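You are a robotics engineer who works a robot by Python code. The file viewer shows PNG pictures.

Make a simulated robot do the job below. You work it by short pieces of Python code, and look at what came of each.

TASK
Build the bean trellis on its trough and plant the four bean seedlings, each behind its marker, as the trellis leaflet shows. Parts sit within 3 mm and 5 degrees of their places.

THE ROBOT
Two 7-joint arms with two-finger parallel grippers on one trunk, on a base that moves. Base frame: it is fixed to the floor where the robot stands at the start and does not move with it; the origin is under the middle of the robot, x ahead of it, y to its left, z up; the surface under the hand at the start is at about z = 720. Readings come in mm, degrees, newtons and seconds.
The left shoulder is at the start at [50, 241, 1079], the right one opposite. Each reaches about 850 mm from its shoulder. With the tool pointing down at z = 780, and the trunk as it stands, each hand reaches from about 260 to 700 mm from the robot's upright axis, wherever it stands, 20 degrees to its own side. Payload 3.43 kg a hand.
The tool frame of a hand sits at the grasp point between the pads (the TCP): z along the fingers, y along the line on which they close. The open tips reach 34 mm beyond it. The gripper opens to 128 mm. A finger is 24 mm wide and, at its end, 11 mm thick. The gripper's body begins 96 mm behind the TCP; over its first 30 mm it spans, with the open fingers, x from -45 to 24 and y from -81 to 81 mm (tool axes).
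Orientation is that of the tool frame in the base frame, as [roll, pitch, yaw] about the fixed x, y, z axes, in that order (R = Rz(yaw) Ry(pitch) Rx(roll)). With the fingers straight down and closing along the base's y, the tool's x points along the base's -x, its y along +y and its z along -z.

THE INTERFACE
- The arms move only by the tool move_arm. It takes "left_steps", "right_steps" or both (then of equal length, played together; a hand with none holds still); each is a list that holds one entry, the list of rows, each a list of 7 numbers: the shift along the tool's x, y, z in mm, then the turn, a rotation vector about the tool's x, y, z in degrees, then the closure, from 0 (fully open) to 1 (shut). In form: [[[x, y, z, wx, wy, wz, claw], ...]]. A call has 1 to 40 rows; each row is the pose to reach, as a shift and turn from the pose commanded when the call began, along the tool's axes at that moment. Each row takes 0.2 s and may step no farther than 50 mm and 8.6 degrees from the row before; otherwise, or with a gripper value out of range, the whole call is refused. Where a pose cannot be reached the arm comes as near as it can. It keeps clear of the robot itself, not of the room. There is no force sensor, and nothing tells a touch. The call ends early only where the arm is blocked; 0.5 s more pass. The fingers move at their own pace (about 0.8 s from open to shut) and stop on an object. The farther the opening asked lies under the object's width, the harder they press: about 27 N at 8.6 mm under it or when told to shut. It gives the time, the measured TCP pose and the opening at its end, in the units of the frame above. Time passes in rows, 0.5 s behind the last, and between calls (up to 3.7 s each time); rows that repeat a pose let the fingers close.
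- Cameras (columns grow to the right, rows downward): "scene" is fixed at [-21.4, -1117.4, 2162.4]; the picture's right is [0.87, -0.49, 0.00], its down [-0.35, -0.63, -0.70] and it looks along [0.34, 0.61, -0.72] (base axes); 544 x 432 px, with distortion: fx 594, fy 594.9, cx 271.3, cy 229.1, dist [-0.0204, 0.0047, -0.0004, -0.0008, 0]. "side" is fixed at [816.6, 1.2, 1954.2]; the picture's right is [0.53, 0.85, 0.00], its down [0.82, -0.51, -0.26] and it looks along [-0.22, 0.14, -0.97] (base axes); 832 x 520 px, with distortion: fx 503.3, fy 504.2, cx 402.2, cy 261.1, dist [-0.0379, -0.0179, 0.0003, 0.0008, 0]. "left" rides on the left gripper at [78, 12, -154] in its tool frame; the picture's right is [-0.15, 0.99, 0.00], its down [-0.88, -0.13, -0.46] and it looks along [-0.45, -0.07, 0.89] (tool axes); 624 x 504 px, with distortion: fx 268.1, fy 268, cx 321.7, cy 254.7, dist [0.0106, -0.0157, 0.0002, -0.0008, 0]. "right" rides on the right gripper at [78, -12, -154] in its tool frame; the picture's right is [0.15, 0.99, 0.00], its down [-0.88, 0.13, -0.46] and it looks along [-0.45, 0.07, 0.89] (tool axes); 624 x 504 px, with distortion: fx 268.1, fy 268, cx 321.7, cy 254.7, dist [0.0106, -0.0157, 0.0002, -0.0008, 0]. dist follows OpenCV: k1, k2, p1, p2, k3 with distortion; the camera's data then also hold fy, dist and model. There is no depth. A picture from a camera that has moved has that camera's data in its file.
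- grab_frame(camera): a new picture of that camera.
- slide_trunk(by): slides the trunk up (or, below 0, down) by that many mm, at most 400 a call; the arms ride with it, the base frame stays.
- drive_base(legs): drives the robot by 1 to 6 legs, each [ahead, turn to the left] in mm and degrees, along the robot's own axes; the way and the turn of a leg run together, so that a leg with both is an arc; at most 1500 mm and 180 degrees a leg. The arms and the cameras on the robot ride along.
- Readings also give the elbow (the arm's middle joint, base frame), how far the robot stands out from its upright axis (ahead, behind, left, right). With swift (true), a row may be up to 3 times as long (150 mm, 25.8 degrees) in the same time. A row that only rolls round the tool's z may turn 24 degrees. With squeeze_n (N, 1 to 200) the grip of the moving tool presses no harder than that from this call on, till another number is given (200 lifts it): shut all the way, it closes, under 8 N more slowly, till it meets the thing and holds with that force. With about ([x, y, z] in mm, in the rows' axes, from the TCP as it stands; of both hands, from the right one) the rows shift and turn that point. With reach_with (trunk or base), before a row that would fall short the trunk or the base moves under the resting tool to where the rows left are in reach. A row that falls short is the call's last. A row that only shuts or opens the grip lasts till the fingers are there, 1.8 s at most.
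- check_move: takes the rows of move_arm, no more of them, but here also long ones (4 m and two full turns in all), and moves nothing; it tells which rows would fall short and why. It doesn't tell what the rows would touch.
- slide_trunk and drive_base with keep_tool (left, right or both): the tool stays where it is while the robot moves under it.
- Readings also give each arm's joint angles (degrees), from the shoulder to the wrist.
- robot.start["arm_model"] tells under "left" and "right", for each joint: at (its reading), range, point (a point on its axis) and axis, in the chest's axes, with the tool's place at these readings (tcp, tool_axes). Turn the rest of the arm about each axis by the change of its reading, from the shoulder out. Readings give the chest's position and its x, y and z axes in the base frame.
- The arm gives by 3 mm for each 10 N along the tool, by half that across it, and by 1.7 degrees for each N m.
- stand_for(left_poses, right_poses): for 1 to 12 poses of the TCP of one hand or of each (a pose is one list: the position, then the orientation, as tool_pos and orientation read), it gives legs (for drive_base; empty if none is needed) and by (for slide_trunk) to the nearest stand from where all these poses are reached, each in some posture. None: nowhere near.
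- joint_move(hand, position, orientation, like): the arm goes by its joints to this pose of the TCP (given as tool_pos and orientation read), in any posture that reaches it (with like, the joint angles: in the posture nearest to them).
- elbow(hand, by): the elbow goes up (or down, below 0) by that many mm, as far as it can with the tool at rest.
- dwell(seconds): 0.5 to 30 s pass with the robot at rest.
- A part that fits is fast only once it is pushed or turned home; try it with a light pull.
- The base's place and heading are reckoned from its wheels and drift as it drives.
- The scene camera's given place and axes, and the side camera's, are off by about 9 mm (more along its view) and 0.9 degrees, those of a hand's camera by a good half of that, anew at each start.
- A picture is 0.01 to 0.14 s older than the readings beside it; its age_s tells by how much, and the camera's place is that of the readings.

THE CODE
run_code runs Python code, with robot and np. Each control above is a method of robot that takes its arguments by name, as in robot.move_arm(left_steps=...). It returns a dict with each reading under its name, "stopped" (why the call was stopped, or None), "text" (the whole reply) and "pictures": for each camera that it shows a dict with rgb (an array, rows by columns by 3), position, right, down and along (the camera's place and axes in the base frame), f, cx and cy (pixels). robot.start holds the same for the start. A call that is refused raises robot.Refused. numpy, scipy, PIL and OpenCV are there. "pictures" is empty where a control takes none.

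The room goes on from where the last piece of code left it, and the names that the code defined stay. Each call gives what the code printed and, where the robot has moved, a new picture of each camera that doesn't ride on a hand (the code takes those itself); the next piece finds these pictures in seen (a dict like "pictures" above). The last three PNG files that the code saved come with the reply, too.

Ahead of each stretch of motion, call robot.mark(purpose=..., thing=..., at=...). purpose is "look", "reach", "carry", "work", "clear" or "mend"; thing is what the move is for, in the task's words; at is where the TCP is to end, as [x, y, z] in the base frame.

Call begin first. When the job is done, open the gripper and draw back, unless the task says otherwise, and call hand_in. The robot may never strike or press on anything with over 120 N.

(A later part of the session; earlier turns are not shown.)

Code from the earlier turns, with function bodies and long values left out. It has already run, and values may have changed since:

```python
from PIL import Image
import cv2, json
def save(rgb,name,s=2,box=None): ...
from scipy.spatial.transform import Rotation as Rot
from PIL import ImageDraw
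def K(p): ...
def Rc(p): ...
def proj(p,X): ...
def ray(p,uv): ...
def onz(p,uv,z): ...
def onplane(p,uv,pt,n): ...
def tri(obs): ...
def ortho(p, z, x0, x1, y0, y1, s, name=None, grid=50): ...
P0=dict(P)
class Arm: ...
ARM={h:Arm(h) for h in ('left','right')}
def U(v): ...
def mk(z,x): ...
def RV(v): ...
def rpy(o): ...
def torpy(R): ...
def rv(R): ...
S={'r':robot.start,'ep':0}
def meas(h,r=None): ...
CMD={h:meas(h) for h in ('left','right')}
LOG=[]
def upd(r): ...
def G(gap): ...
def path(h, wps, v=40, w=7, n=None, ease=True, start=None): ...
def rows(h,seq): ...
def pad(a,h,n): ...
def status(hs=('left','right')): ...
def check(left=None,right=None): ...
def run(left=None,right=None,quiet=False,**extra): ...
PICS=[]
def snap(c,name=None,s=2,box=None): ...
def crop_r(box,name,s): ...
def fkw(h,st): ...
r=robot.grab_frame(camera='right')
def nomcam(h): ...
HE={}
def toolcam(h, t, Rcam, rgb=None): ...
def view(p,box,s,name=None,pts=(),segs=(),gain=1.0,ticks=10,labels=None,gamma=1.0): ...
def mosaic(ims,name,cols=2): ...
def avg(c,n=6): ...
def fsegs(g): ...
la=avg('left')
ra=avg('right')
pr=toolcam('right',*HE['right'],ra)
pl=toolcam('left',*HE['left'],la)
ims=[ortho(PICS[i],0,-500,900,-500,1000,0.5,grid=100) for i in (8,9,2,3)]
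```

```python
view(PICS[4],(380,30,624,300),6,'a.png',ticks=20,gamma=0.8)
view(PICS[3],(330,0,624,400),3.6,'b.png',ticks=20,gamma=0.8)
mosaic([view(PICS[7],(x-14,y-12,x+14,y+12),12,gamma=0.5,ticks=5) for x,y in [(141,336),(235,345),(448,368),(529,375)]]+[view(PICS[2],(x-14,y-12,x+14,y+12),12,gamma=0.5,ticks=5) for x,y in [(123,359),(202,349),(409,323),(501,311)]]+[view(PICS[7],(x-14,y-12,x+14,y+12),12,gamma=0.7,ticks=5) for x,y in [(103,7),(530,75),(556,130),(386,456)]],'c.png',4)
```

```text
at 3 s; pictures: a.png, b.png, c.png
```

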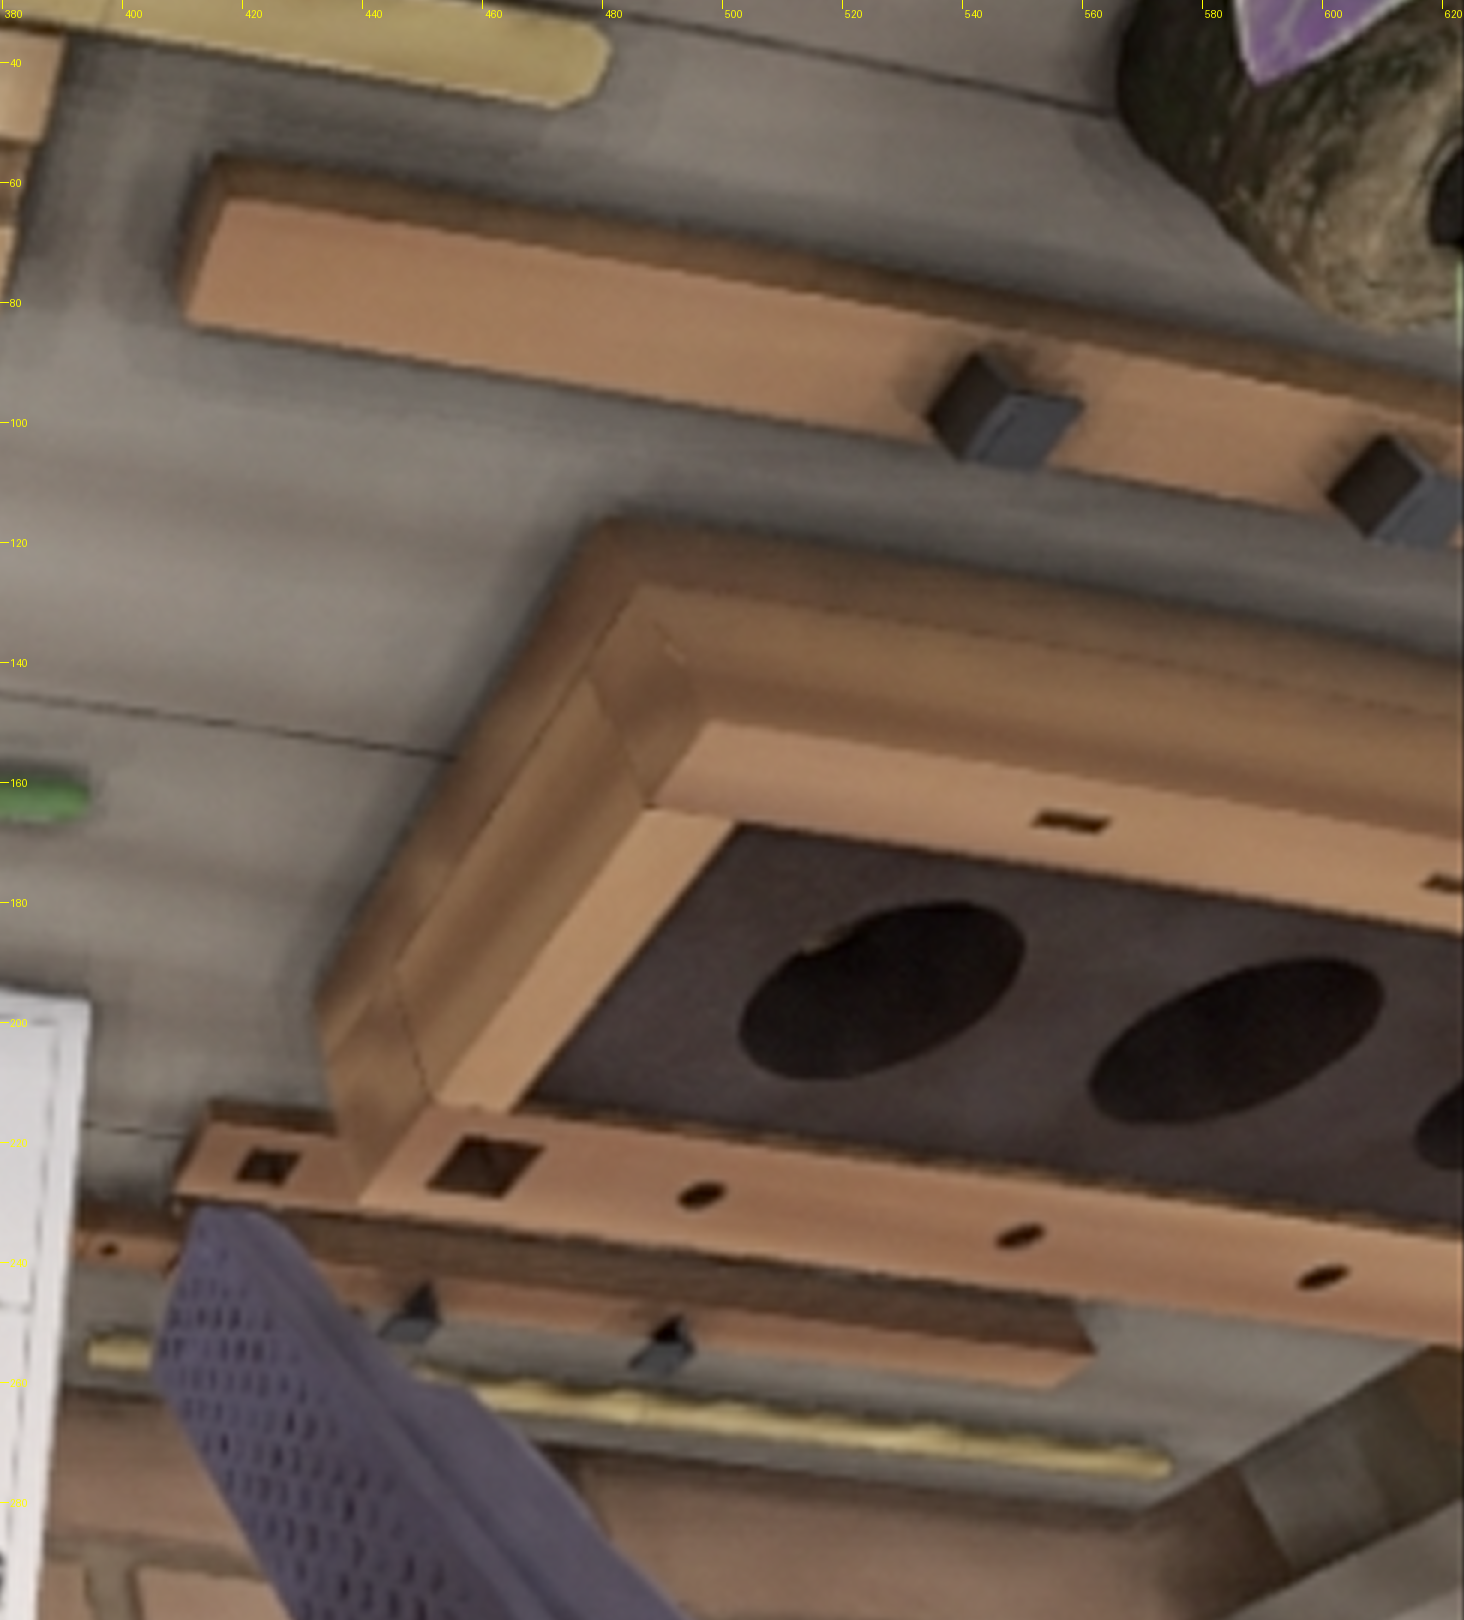

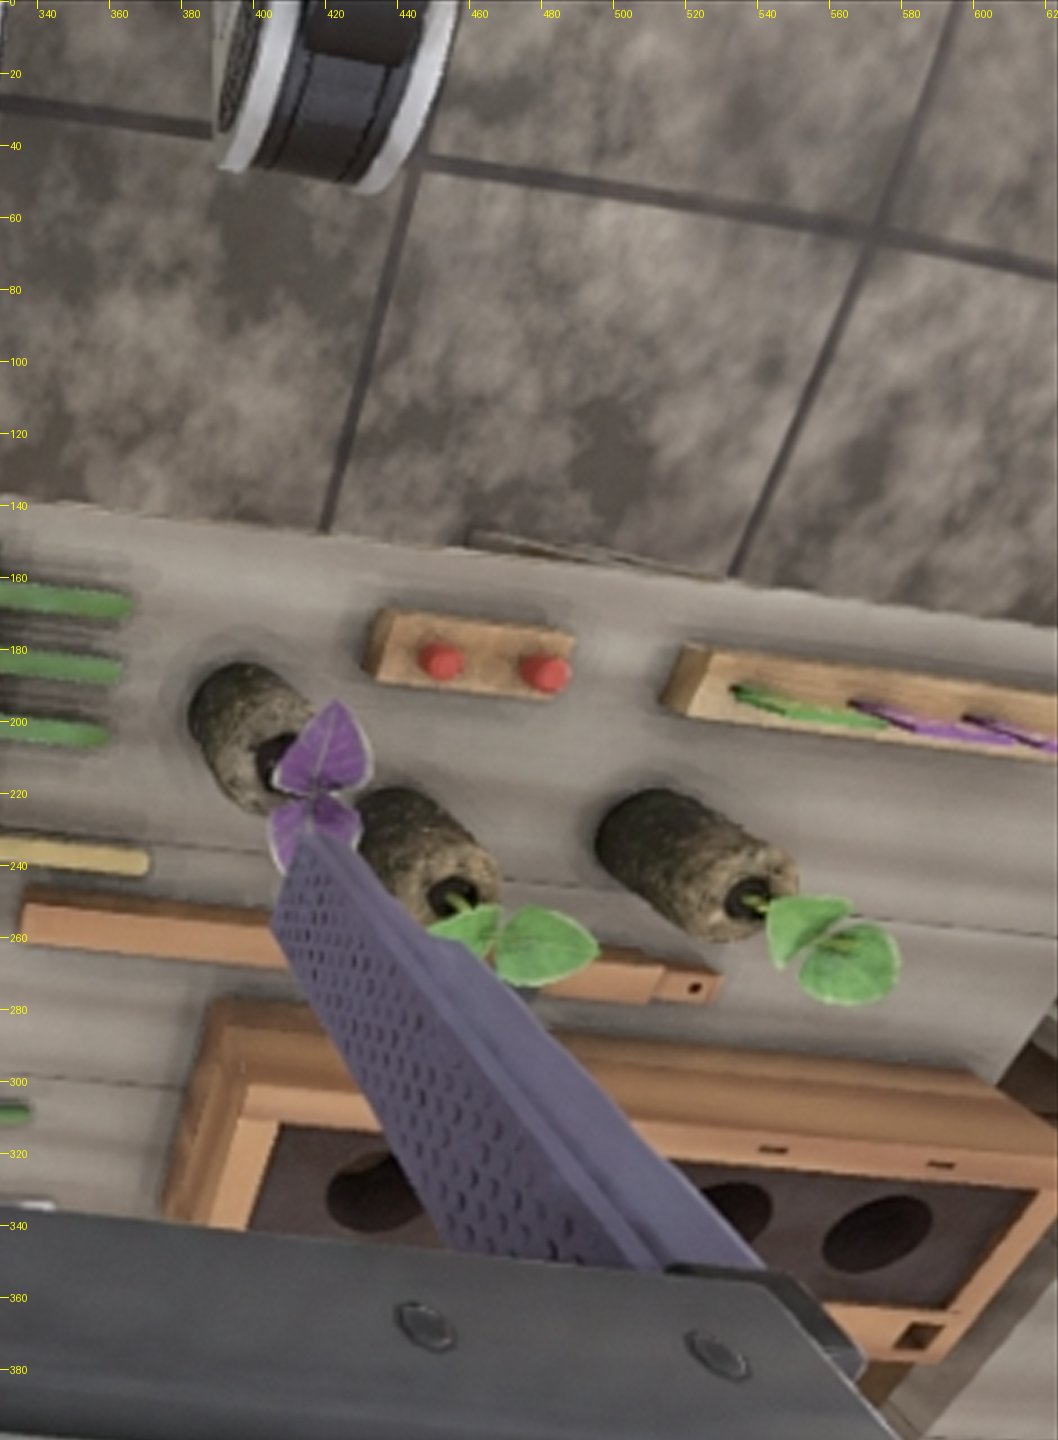

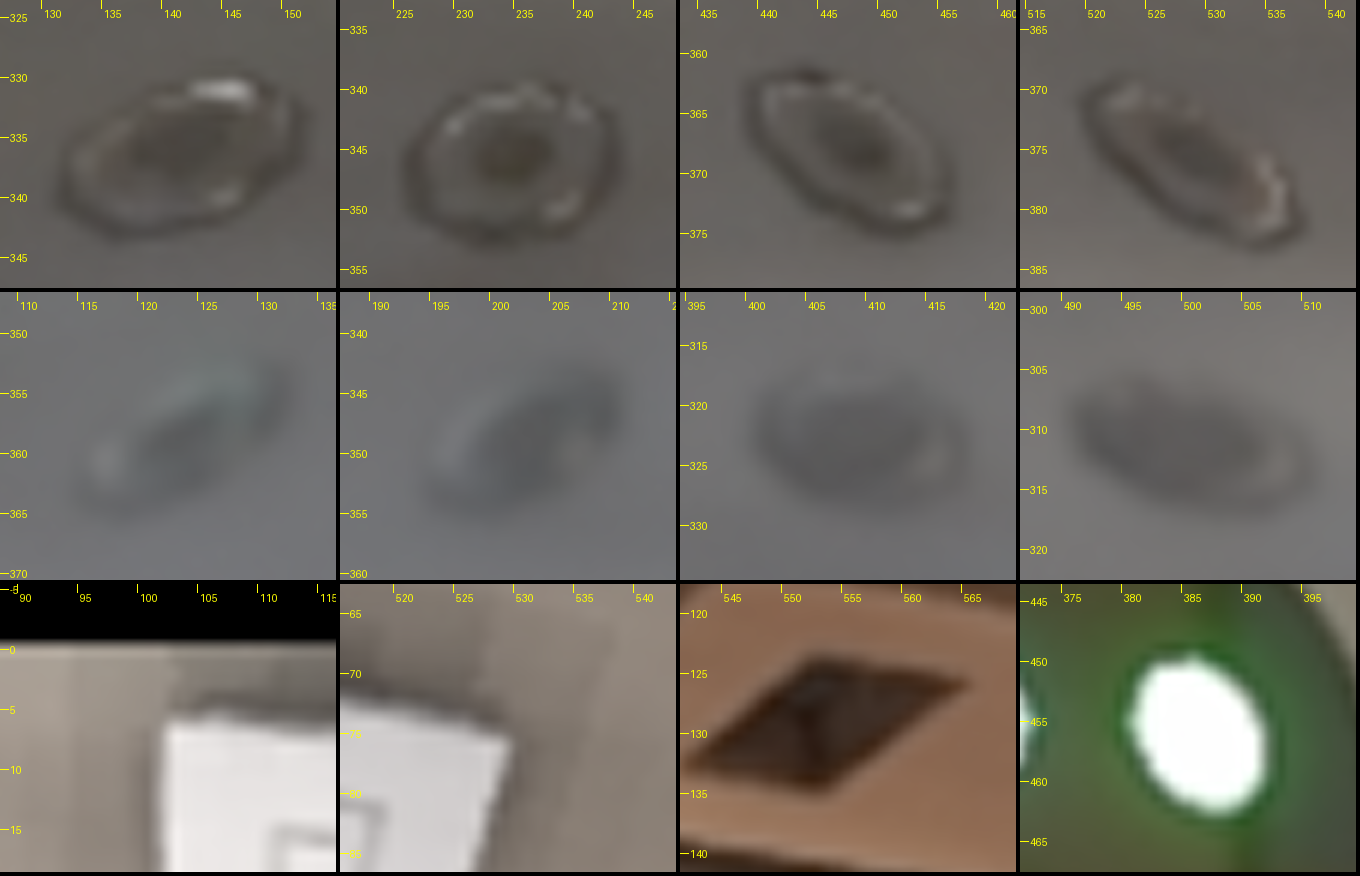

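```python
from scipy.optimize import least_squares
import scipy.sparse as sp
def vp(box,s,X,Y): return (box[0]+(X+0.5)/s-0.5, box[1]+(Y+0.5)/s-0.5)
def blob(p,uv,r,dark=True,ch=0,it=3):
    a=np.asarray(p['rgb']).astype(np.float32); a=a[...,ch] if isinstance(ch,int) else a@np.array(ch,np.float32)
    if not dark: a=-a
    u,v=uv; s=4; n=int(2*r*s)+1
    for _ in range(it):
        M=np.array([[1/s,0,u-(n//2)/s],[0,1/s,v-(n//2)/s]])
        b=cv2.warpAffine(a,M,(n,n),flags=cv2.INTER_CUBIC|cv2.WARP_INVERSE_MAP,borderMode=cv2.BORDER_REPLICATE)
        c=n//2; k=max(2,n//6); lo=b[c-k:c+k+1,c-k:c+k+1].min(); hi=np.percentile(b,70)
        m=(b<(lo*0.45+hi*0.55)).astype(np.uint8)
        nl,lab=cv2.connectedComponents(m)
        sub=b[c-k:c+k+1,c-k:c+k+1]; iy,ix=np.unravel_index(sub.argmin(),sub.shape); L=lab[iy+c-k,ix+c-k]
        yy,xx=np.nonzero(lab==L); u+= (xx.mean()-c)/s; v+=(yy.mean()-c)/s
    return (u,v)
OBS=[]
def ob(i,name,uv,sg=0.4):
    OBS[:]=[o for o in OBS if not(o[0]==i and o[1]==name)]; OBS.append((i,name,np.array(uv,float),sg))
def obs(i,box,s,d,r=None,sg=None):
    for n,(X,Y) in d.items():
        uv=vp(box,s,X,Y)
        if r:
            uv2=blob(PICS[i],uv,r)
            if np.hypot(uv2[0]-uv[0],uv2[1]-uv[1])>1.2: print('blob moved',i,n,np.array(uv2)-uv); ob(i,n,uv,0.7); continue
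            uv=uv2
        ob(i,n,uv,sg or (0.25 if r else 0.6))
obs(8,(340,120),4.5,dict(c1=(544,919),c2=(687,822),c3=(826,727),c4=(961,634),s1=(411,728),s2=(552,635),s3=(689,545),s4=(823,456),r1=(597,1076),r2=(732,979),r3=(864,884),r4=(992,792)),r=5)
obs(8,(340,120),4.5,dict(sockR=(448,986),sockL=(1050,575),sqR=(506,1141),sqL=(1077,732)),r=8)
obs(8,(340,120),4.5,dict(tenA=(582,524),tenB=(494,1255)),r=2.5)
obs(8,(340,120),4.5,dict(pinR=(138,482),pinL=(208,439),tFL=(694,88),lBL=(328,1137),lTL=(547,1423),F1=(180,354),F2=(590,92),iFR=(323,810),iFL=(935,410)))
obs(9,(130,110),4.5,dict(sockL=(434,152),c4=(471,190),c3=(525,249),c2=(581,313),c1=(641,379),s4=(342,237),s3=(393,300),s2=(448,365),s1=(505,434),sqL=(524,196),r4=(560,234),r3=(616,292),r2=(674,354)),r=3.5)
obs(9,(130,110),4.5,dict(tFL=(22,343),tFR=(643,1262),lBL=(777,555),lTL=(968,218),lBR=(1127,946),pinL=(258,567),pinR=(285,606),F0=(373,967)))
obs(0,(130,120),5,dict(sockR=(758,420),sqR=(864,463),r1=(818,414)),r=4.5)
obs(4,(380,30),6,dict(s1=(1071,822),sockR=(485,1167),sqR=(268,1167),c1=(701,1195),c2=(1020,1236),c3=(1323,1276)),r=11)
obs(4,(380,30),6,dict(tenB=(108,1250)),r=3)
obs(4,(380,30),6,dict(lBL=(90,998),iFR=(735,822)))
ob(4,'lBR',(157,166.3),0.7)
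obs(3,(330,0),3.6,dict(s3=(773,1150),s4=(941,1164),sockL=(921,1337)),r=7)
obs(3,(330,0),3.6,dict(tenA=(695,988)),r=3.5)
obs(3,(330,0),3.6,dict(pinR=(443,664),pinL=(551,676),F2=(875,234),iFR=(278,1121),iFL=(1038,1191)))
ob(3,'tFR',(85.5,110.7),0.7); ob(3,'F0',(308.3,24.3),0.8)
ob(7,'lBR',(102.3,5.8),0.5); ob(7,'lBL',(530,75.3),0.5); ob(7,'sqR',(553.3,129.3),0.4)
ob(2,'tenA',blob(PICS[2],(308,289.3),3),0.4); ob(2,'F1',(287.5,61),0.7); ob(2,'F2',(421,31.5),0.7); ob(2,'tFL',(415.3,168.7),0.8); ob(2,'pinR',(178.3,243.7),0.8); ob(2,'pinL',(203.2,239.5),0.8)
ob(8,'tFR',(173.3,339.6),0.7); ob(8,'lBR',(261,474.5),0.7)
TOBS={'right':dict(f_pm=(240.9,207.6),f_mm=(241.6,236.5),f_pp=(412.6,231.4),f_mp=(404.3,257.4),k1=(141.5,336.5),k2=(234.7,346.1),k3=(447.7,368.3),k4=(528.8,376.1)),
      'left':dict(f_pm=(232.9,225.2),f_mm=(241.9,252.2),f_pp=(401.7,198.2),f_mp=(402.7,227.9),k1=(123.6,358.8),k2=(202.5,349.1),k3=(409,322.9),k4=(500.6,311.4))}
HE0={h:(HE[h][0].copy(),HE[h][1].copy()) for h in HE}
def toolpose(p,h=None):
    # best guess of the reported tool pose for a picture
    h=h or p['cam']; a=p['tool'][h]; b=fkw(h,p['state'])
    return (a[0]+b[0])/2, Rot.from_matrix([a[1],b[1]]).mean().as_matrix()
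PAR={}; PRI={}
def par(n,v,s=None,reset=False):
    if n not in PAR or reset: PAR[n]=np.atleast_1d(np.array(v,float)); PRI[n]=(PAR[n].copy(),None if s is None else np.broadcast_to(np.array(s,float),PAR[n].shape).copy())
for h in HE: par('he_'+h,np.zeros(6),[3.5]*3+[.4]*3)
for c in ('side','scene'): par('he_'+c,np.zeros(6),[7]*3+[.7]*3)
par('tr',[745,335,1.7,795,196,90,122],[30,30,3,30,10,5,10])   # hole row centre x,y, yaw, top z, socket half span, pitch, slot offset
par('trb',[0,0],[1,1])
par('fing',[11.5,34,64],[1,.7,.4]); par('scr',[24,-103,27,50],[3,10,10,10]); par('ztab',[720],10)
def TF(V): x,y,yaw,z=V['tr'][:4]; return np.array([x,y,z]),RV([0,0,yaw])
def trpt(n,V):
    o,R=TF(V); hs,pt,so=V['tr'][4:7]
    if n=='sockR': l=[0,-hs,0]
    elif n=='sockL': l=[0,hs,0]
    elif n[0]=='c': l=[V['trb'][0],(int(n[1])-2.5)*pt,0]
    else: l=[-so,(int(n[1])-2.5)*pt,V['trb'][1]]
    return o+R@np.array(l)
TRN=['sockR','sockL']+['c%d'%i for i in range(1,5)]+['s%d'%i for i in range(1,5)]
FUN={n:(lambda V,n=n:trpt(n,V),['tr','trb']) for n in TRN}
def wpt(n,V=None):
    V=V or PAR
    return FUN[n][0](V) if n in FUN else V['p_'+n]
def epoch(e,V=None):
    V=V or PAR
    if e==0: return np.zeros(3),np.eye(3)
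    x,y,a=V['ep%d'%e]; R=RV([0,0,a]); c=np.array([600,300,0.]); return c+[x,y,0]-R@c,R
def hecam(h,V=None):
    V=V or PAR; d=V['he_'+h]; return HE0[h][0]+d[:3], HE0[h][1]@RV(d[3:]).T
def truetool(p,V=None):
    V=V or PAR
    if 'tp' not in p: p['tp']=toolpose(p)
    t,R=p['tp']; te,Re=epoch(p['ep'],V); t=Re@t+te; R=Re@R
    d=V.get('n%d'%p['id'])
    if d is not None: t=t+d[:3]; R=RV(d[3:])@R
    return t,R
def cam(i,V=None):
    V=V or PAR; p=PICS[i] if isinstance(i,(int,np.integer)) else i; c=p['cam']; q={k:p[k] for k in ('f','fy','cx','cy','dist','rgb','id','cam')}
    if c in HE0:
        t,R=truetool(p,V); tc,Rcm=hecam(c,V); pos=t+R@tc; M=Rcm@R.T
    else:
        d=V['he_'+c]; pos=P0[c]['position']+d[:3]; M=Rc(P0[c])@RV(d[3:]).T
    q.update(position=pos,right=M[0],down=M[1],along=M[2]); return q
def tpts(V):
    w,z,g=V['fing']; x,zz,a,b=V['scr']
    return dict(f_pm=(w,-g,z),f_mm=(-w,-g,z),f_pp=(w,g,z),f_mp=(-w,g,z),k1=(x,-b,zz),k2=(x,-a,zz),k3=(x,a,zz),k4=(x,b,zz))
EXTRA={}
NSIG=[.7]*3+[.1]*3
def blocks():
    B=[]
    for i in sorted({o[0] for o in OBS}):
        p=PICS[i]; oo=[o for o in OBS if o[0]==i]; dep=['he_'+p['cam']]
        if p['cam'] in HE0:
            par('n%d'%i,np.zeros(6),NSIG); dep.append('n%d'%i)
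            if p['ep']: dep.append('ep%d'%p['ep'])
        for o in oo:
            if o[1] in FUN: dep+=FUN[o[1]][1]
            else:
                if 'p_'+o[1] not in PAR:
                    aa=[(cam(k[0]),k[2]) for k in OBS if k[1]==o[1]]
                    par('p_'+o[1],tri(aa)[0] if len(aa)>1 else onz(aa[0][0],aa[0][1],740),200)
                dep.append('p_'+o[1])
        uv=np.array([o[2] for o in oo]); sg=np.array([o[3] for o in oo])[:,None]
        B.append((('pic',i),set(dep),lambda V,i=i,oo=oo,uv=uv,sg=sg:((proj(cam(i,V),[wpt(o[1],V) for o in oo])-uv)/sg).ravel()))
    for h in TOBS:
        def f(V,h=h):
            T=tpts(V); return ((proj(toolcam(h,*hecam(h,V)),[T[n] for n in TOBS[h]])-np.array(list(TOBS[h].values())))/0.4).ravel()
        B.append((('tool',h),{'he_'+h,'fing','scr'},f))
    for k,(dep,f) in EXTRA.items(): B.append((('x',k),set(dep),f))
    return B
def solve(B,free=None,it=8,c=2.5):
    names=[n for n in PAR if (free is None or n in free)]; off={}; N=0
    for n in names: off[n]=N; N+=len(PAR[n])
    for k in range(it):
        H=np.zeros((N,N)); g=np.zeros(N)
        for n in names:
            m,s=PRI[n]; ix=slice(off[n],off[n]+len(m)); s=np.full(len(m),1e3) if s is None else s
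            H[ix,ix]+=np.diag(1/s**2); g[ix]+=(PAR[n]-m)/s**2
        for key,dep,f in B:
            dep=[n for n in dep if n in off]
            if not dep: continue
            r=np.atleast_1d(f(PAR)); J=[]; ix=[]
            for n in dep:
                for j in range(len(PAR[n])):
                    PAR[n][j]+=1e-3; J.append((np.atleast_1d(f(PAR))-r)/1e-3); PAR[n][j]-=1e-3; ix.append(off[n]+j)
            J=np.array(J).T; w=np.minimum(1,c/np.maximum(np.abs(r),1e-9))
            H[np.ix_(ix,ix)]+=J.T@(J*w[:,None]); g[ix]+=J.T@(r*w)
        dx=-np.linalg.solve(H,g)
        for n in names: PAR[n]+=dx[off[n]:off[n]+len(PAR[n])]
        if np.abs(dx).max()<2e-3: break
    sd=np.sqrt(np.diag(np.linalg.inv(H))); return {n:sd[off[n]:off[n]+len(PAR[n])] for n in names}
def ba(show=(),thr=2.5,free=None):
    B=blocks(); SD=solve(B,free); S['sd']=SD
    rr=np.concatenate([np.atleast_1d(f(PAR)) for k,d,f in B]); print('rms',np.sqrt((rr**2).mean()).round(2),len(rr))
    for i,n,uv,sg in OBS:
        e=proj(cam(i),wpt(n))-uv
        if np.abs(e).max()/sg>thr: print('  outlier',i,n,e)
    for n in SD:
        if any(n.startswith(s) for s in show): print(n,PAR[n],'+-',SD[n])
par('p_F0',[95,-140,0],[200,200,.5]); par('p_F1',[85,330,0],[200,200,.5]); par('p_F2',[70,810,0],[200,200,.5])
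EXTRA['tab']=(['ztab','p_tFL','p_tFR'],lambda V:np.array([V['p_tFL'][2]-V['ztab'][0],V['p_tFR'][2]-V['ztab'][0]])/0.7)
ba(show=('he','tr','fing','scr','ztab','p_','n'))
```

```text
rms 15.34 200
  outlier 9 F0 [-22.62 124.91]
  outlier 3 F0 [ 0.82 38.04]
he_right [ 2.42 -1.44  0.33  0.29 -0.85  0.48] +- [0.58 0.32 1.07 0.07 0.16 0.08]
he_left [-0.97  0.96 -3.52 -0.46 -1.05  0.7 ] +- [0.59 0.34 1.07 0.08 0.17 0.09]
he_side [-3.32 -0.19  1.41 -0.2  -0.13 -0.  ] +- [3.21 2.74 2.3  0.13 0.16 0.1 ]
he_scene [10.46 -6.99 17.09  0.04 -0.32 -0.44] +- [4.92 3.78 5.06 0.12 0.18 0.11]
tr [745.98 331.76   1.7  797.74 195.79  90.43 120.42] +- [1.3  1.03 0.11 1.24 0.5  0.24 0.4 ]
trb [ 0.31 -0.24] +- [0.32 0.41]
fing [11.6  33.99 64.04] +- [0.13 0.65 0.32]
scr [  23.85 -103.23   28.72   52.32] +- [0.91 1.17 0.45 0.81]
ztab [712.39] +- [2.06]
p_F0 [ 210.38 -133.78    0.15] +- [7.35 3.21 0.5 ]
p_F1 [ 91.33 334.15  -0.02] +- [3.59 2.51 0.5 ]
p_F2 [ 75.7  807.03   0.01] +- [3.52 2.47 0.5 ]
p_sqR [833.96 125.37 729.29] +- [1.47 0.91 1.41]
p_r1 [831.76 185.6  727.95] +- [1.51 1.11 2.08]
n2 [ 0.03  0.29  0.05 -0.02 -0.03  0.08] +- [0.64 0.67 0.66 0.09 0.09 0.09]
p_tenA [571.93 347.21 736.05] +- [1.27 1.   1.35]
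p_tFL [373.79 566.74 712.43] +- [1.55 1.64 2.1 ]
p_pinR [425.96 146.03 758.05] +- [1.2  1.   1.79]
p_pinL [424.58 191.99 758.84] +- [1.21 1.04 1.76]
n3 [ 0.5   0.2  -0.36 -0.03 -0.13 -0.01] +- [0.58 0.6  0.62 0.08 0.08 0.07]
p_iFR [643.51 128.75 795.57] +- [1.45 1.21 1.94]
p_iFL [632.78 530.8  795.42] +- [1.65 2.26 2.04]
p_tFR [ 404.04 -415.08  712.32] +- [1.53 1.46 2.03]
n4 [-0.03 -0.24  0.41  0.02 -0.   -0.06] +- [0.55 0.56 0.56 0.07 0.09 0.07]
p_tenB [879.31  87.85 736.44] +- [1.59 0.89 1.64]
p_lBL [782.52  46.76 722.58] +- [1.64 1.17 1.86]
p_lBR [ 796.   -374.6   722.78] +- [1.8  1.34 1.77]
n7 [-0.57 -0.18 -0.52 -0.04  0.05  0.02] +- [0.6  0.62 0.62 0.09 0.1  0.09]
p_r2 [827.38 276.38 727.5 ] +- [1.52 1.26 2.15]
p_r3 [823.43 366.61 727.93] +- [1.54 1.45 2.25]
p_r4 [819.4  457.09 727.61] +- [1.58 1.67 2.36]
p_sqL [816.59 517.36 727.76] +- [1.61 1.85 2.46]
p_lTL [933.26  51.79 984.03] +- [1.84 1.5  3.27]
at 3 s; pictures: none, as the robot has not moved
```

```python
OBS[:]=[o for o in OBS if not(o[0]==9 and o[1]=='F0')]
ba(show=('he','tr','fing','scr','ztab','p_ten','p_pin','p_sq','p_t'))
cs,cc,cl,cr=cam(8),cam(9),cam(2),cam(3)
def box(c,R,h):
    c=np.asarray(c,float); h=np.asarray(h,float); out=[]
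    for ax in range(3):
        o=[a for a in range(3) if a!=ax]
        for s1 in (-1,1):
            for s2 in (-1,1):
                a=np.zeros(3); a[o[0]]=s1*h[o[0]]; a[o[1]]=s2*h[o[1]]; b=a.copy(); a[ax]=-h[ax]; b[ax]=h[ax]
                out.append([c+R@a,c+R@b])
    return out
I3=np.eye(3)
sg=box([10,0,1030],I3,[120,175,120])+[{'s':s,'c':(255,0,0,200)} for s in box([10,0,830],I3,[100,135,80])]+[{'s':s,'c':(255,255,0,200)} for s in box([-40,0,560],I3,[110,150,40])]+[{'s':s,'c':(0,255,0,200)} for s in box([140,0,350],I3,[60,195,60])]
view(cs,(60,0,400,300),4,'a.png',segs=sg,ticks=20,gamma=.8)
view(cc,(0,170,280,432),4.5,'b.png',segs=sg,ticks=20,gamma=.8)
print('leaf tip G2',tri([(cs,vp((340,120),4.5,509,394)),(cr,vp((330,0),3.6,897,965)),(cl,(286.5,299))]))
print('leaf tip G1',tri([(cs,vp((340,120),4.5,311,507)),(cr,vp((330,0),3.6,599,948))]))
print('leaf tip P1',tri([(cs,vp((340,120),4.5,12,508)),(cr,vp((330,0),3.6,336,701)),(cc,vp((130,110),4.5,326,586))]))
print('pot top G2',tri([(cr,vp((330,0),3.6,748,900)),(cl,(266.5,278)),(cc,vp((130,110),4.5,288,415))]))
```

```text
rms 0.44 198
he_right [ 1.91 -1.48 -1.2   0.29 -0.58  0.48] +- [0.58 0.32 1.07 0.07 0.16 0.08]
he_left [-1.51  1.   -5.04 -0.46 -0.79  0.71] +- [0.59 0.34 1.08 0.08 0.17 0.09]
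he_side [-1.14 -0.02 -0.75 -0.21  0.09 -0.02] +- [3.21 2.73 2.3  0.13 0.16 0.1 ]
he_scene [ 5.98 -5.29  2.69  0.24 -0.59 -0.43] +- [4.93 3.75 5.07 0.12 0.18 0.11]
tr [744.05 331.12   1.68 798.32 195.33  90.24 120.16] +- [1.3  1.03 0.11 1.24 0.5  0.24 0.4 ]
trb [ 0.27 -0.  ] +- [0.32 0.41]
fing [11.63 33.7  64.31] +- [0.13 0.65 0.32]
scr [  23.39 -104.33   28.81   52.5 ] +- [0.91 1.17 0.45 0.81]
ztab [714.61] +- [2.06]
p_sqR [831.47 125.09 730.05] +- [1.47 0.9  1.41]
p_tenA [570.08 346.88 736.84] +- [1.26 0.99 1.35]
p_tFL [372.45 565.8  714.54] +- [1.54 1.64 2.09]
p_pinR [424.44 145.96 759.02] +- [1.19 1.   1.79]
p_pinL [423.06 191.91 759.88] +- [1.2  1.04 1.77]
p_tFR [ 402.06 -414.65  714.65] +- [1.52 1.46 2.03]
p_tenB [876.75  87.61 736.77] +- [1.58 0.89 1.64]
p_sqL [814.26 515.31 730.56] +- [1.6  1.83 2.42]
leaf tip G2 (array([507.5 , 327.29, 838.14]), [array([-0.5, -1.6]), array([-2.7,  5. ]), array([-0. , -3.2])])
leaf tip G1 (array([508.8 , 205.29, 838.19]), [array([ 0.1, -0.2]), array([-0.4,  0.1])])
leaf tip P1 (array([429.06,  72.71, 843.81]), [array([-0.1, -0.1]), array([0.1, 1.1]), array([-0.2,  0.3])])
pot top G2 (array([495.6 , 291.18, 797.2 ]), [array([-0.2, -0.2]), array([0.1, 0.4]), array([-0.1,  0.1])])
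at 3 s; pictures: a.png, b.png
```

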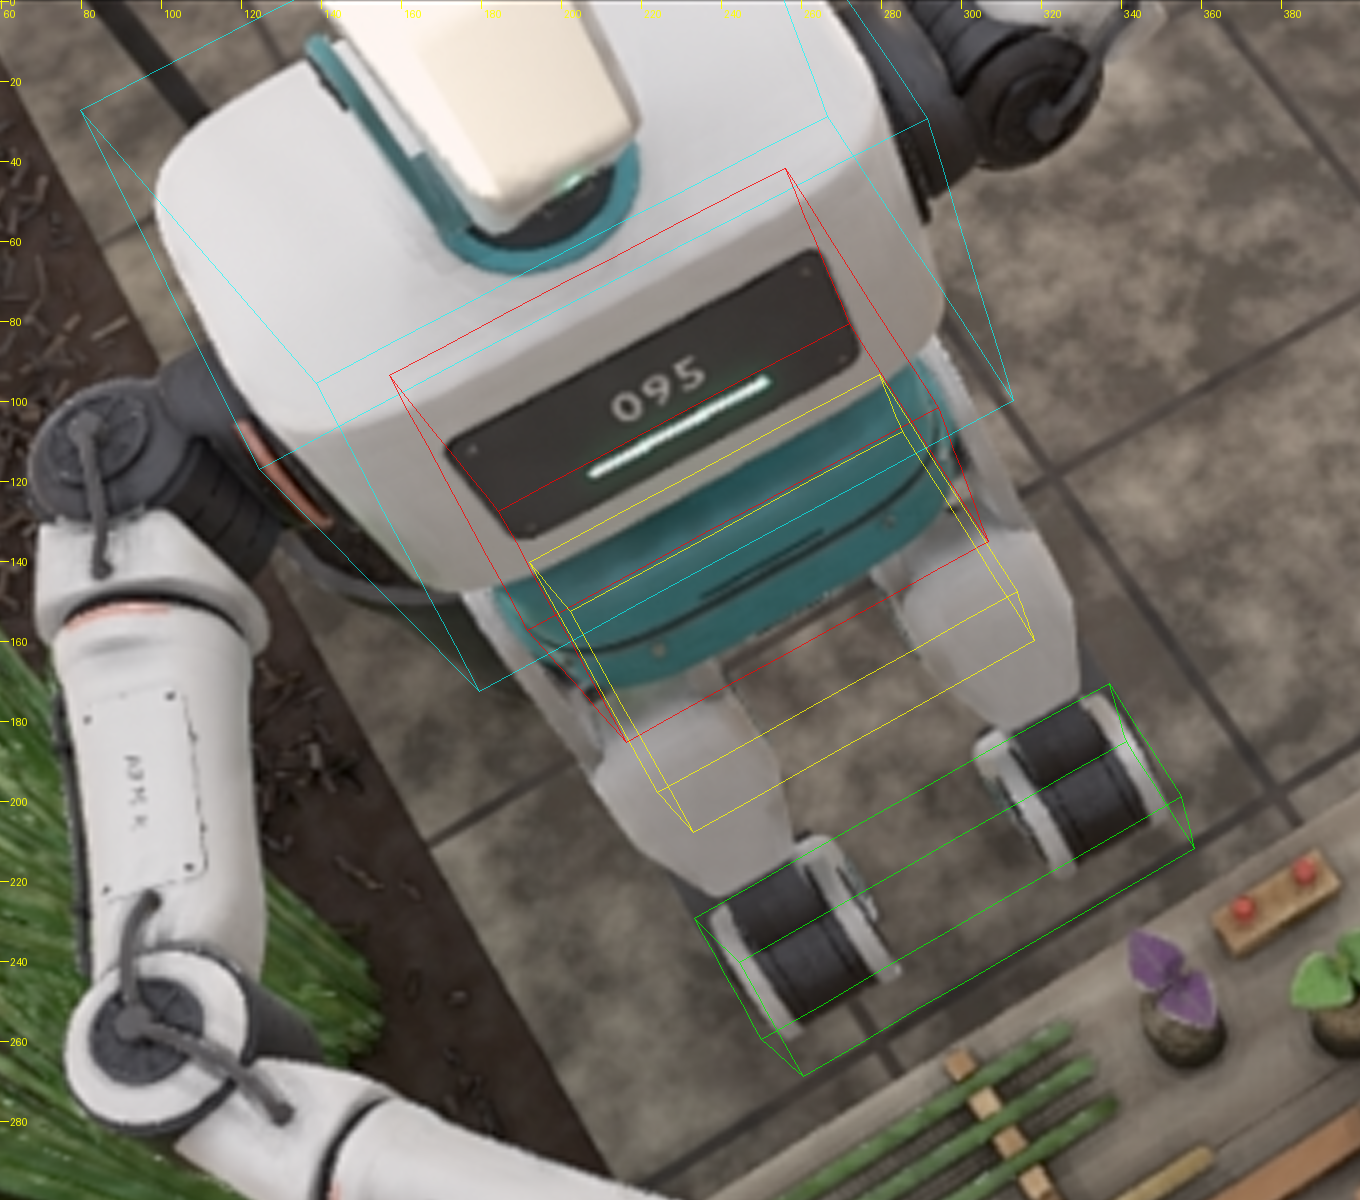

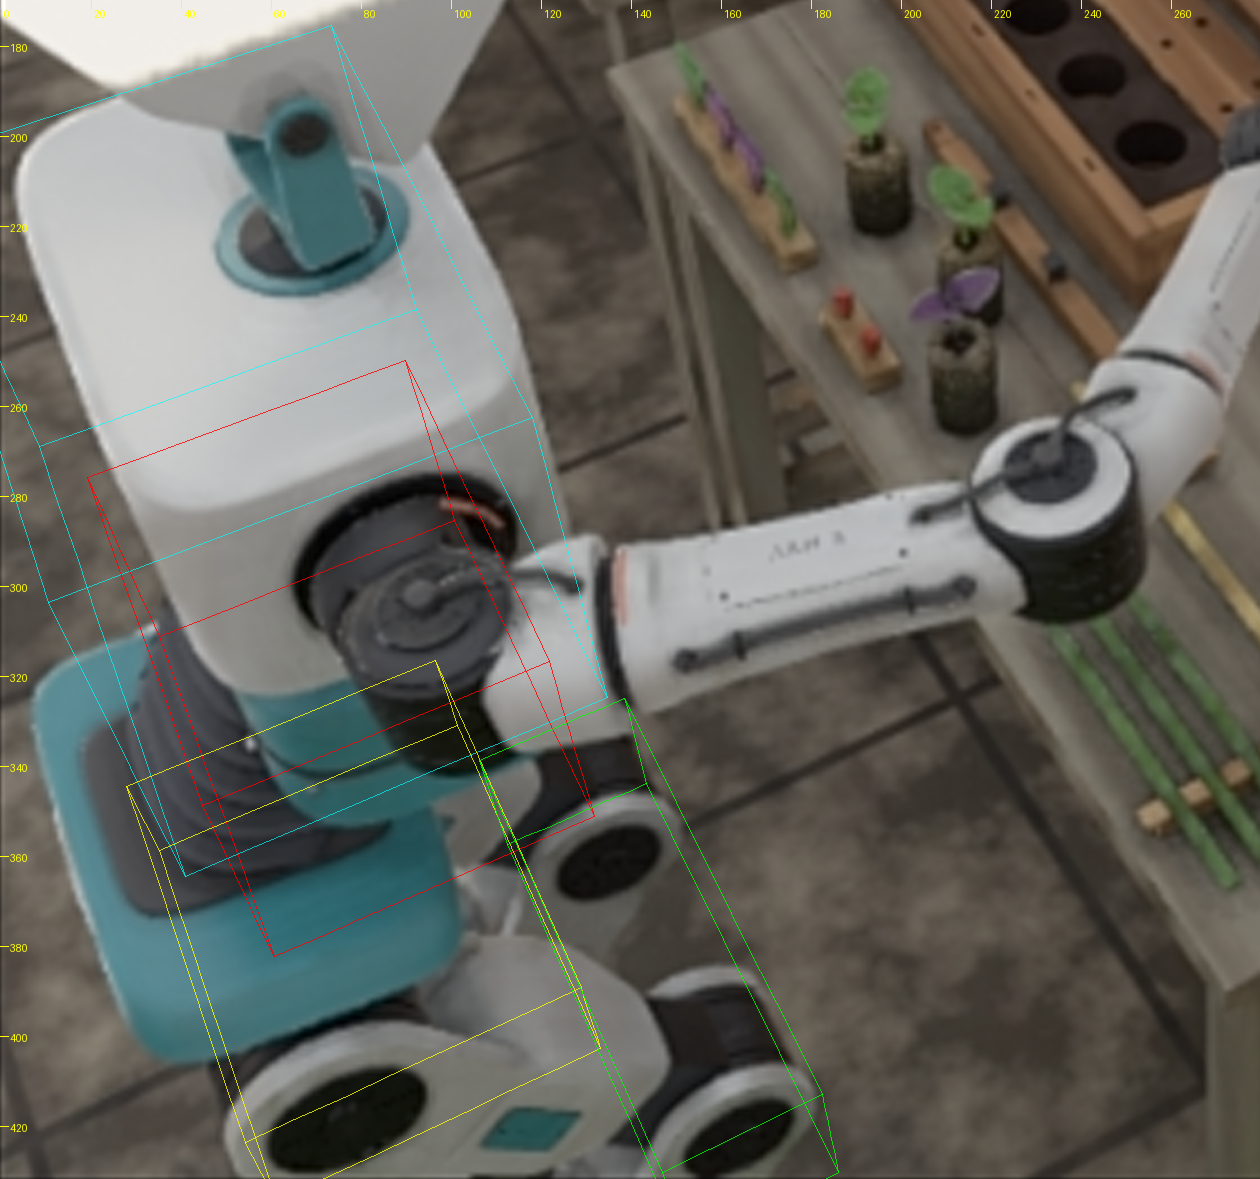

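```python
tc=toolcam('right',*hecam('right'),PICS[7]['rgb'])
for X,Y in [(470,96),(398,165),(358,167),(230,275),(62,424),(1140,180),(1222,270),(1252,280),(1340,375),(1535,585)]:
    uv=vp((90,180),3.4,X,Y); print(onplane(tc,uv,[11.6,0,0],[1,0,0]),onplane(tc,uv,[5,0,0],[1,0,0]))
def gripsegs(t,R,g,h='right'):
    sg=[]
    for s in (1,-1): sg+=box(t+R@[0,s*(g/2+5.5),-31],R,[12,5.5,65])
    sg+=[{'s':s,'c':(255,0,0,200)} for s in box(t+R@[-10.5,0,-111],R,[34.5,81,15])]
    sg+=[{'s':s,'c':(255,255,0,200)} for s in box(t+R@[88,-12 if h=='right' else 12,-165],R,[20,21,15])]
    return sg
t,R=truetool(PICS[7])
a=view(cam(8),(225,310,385,460),6,segs=gripsegs(t,R,128),gamma=.7,ticks=20)
b=view(cam(9),(265,180,365,255),9,segs=gripsegs(t,R,128),gamma=.7,ticks=20)
t,R=truetool(PICS[2])
c=view(cam(8),(390,0,520,130),7,segs=gripsegs(t,R,128,'left'),gamma=.7,ticks=20)
d=view(cam(9),(85,60,165,175),8,segs=gripsegs(t,R,128,'left'),gamma=.7,ticks=20)
mosaic([a,b],'a.png'); mosaic([c,d],'b.png')
mosaic([ortho(cam(i),838,440,580,100,240,5,grid=20) for i in (8,3,9,5)],'c.png')
```

```text
[ 11.6  -72.81  29.72] [  5.   -78.57  47.67]
[ 11.6  -72.99  -8.92] [  5.   -78.76   5.28]
[ 11.6  -78.55 -11.76] [  5.   -84.87   2.16]
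[ 11.6  -79.27 -49.82] [  5.   -85.65 -39.59]
[ 11.6  -79.2  -81.26] [  5.   -85.58 -74.08]
[11.6  73.83 33.38] [ 5.   82.3  51.68]
[11.6  74.84 -8.4 ] [ 5.   83.41  5.85]
[ 11.6   79.34 -11.  ] [ 5.   88.35  2.99]
[ 11.6   79.64 -40.48] [  5.    88.67 -29.35]
[ 11.6   80.34 -81.2 ] [  5.    89.44 -74.02]
at 3 s; pictures: a.png, b.png, c.png
```

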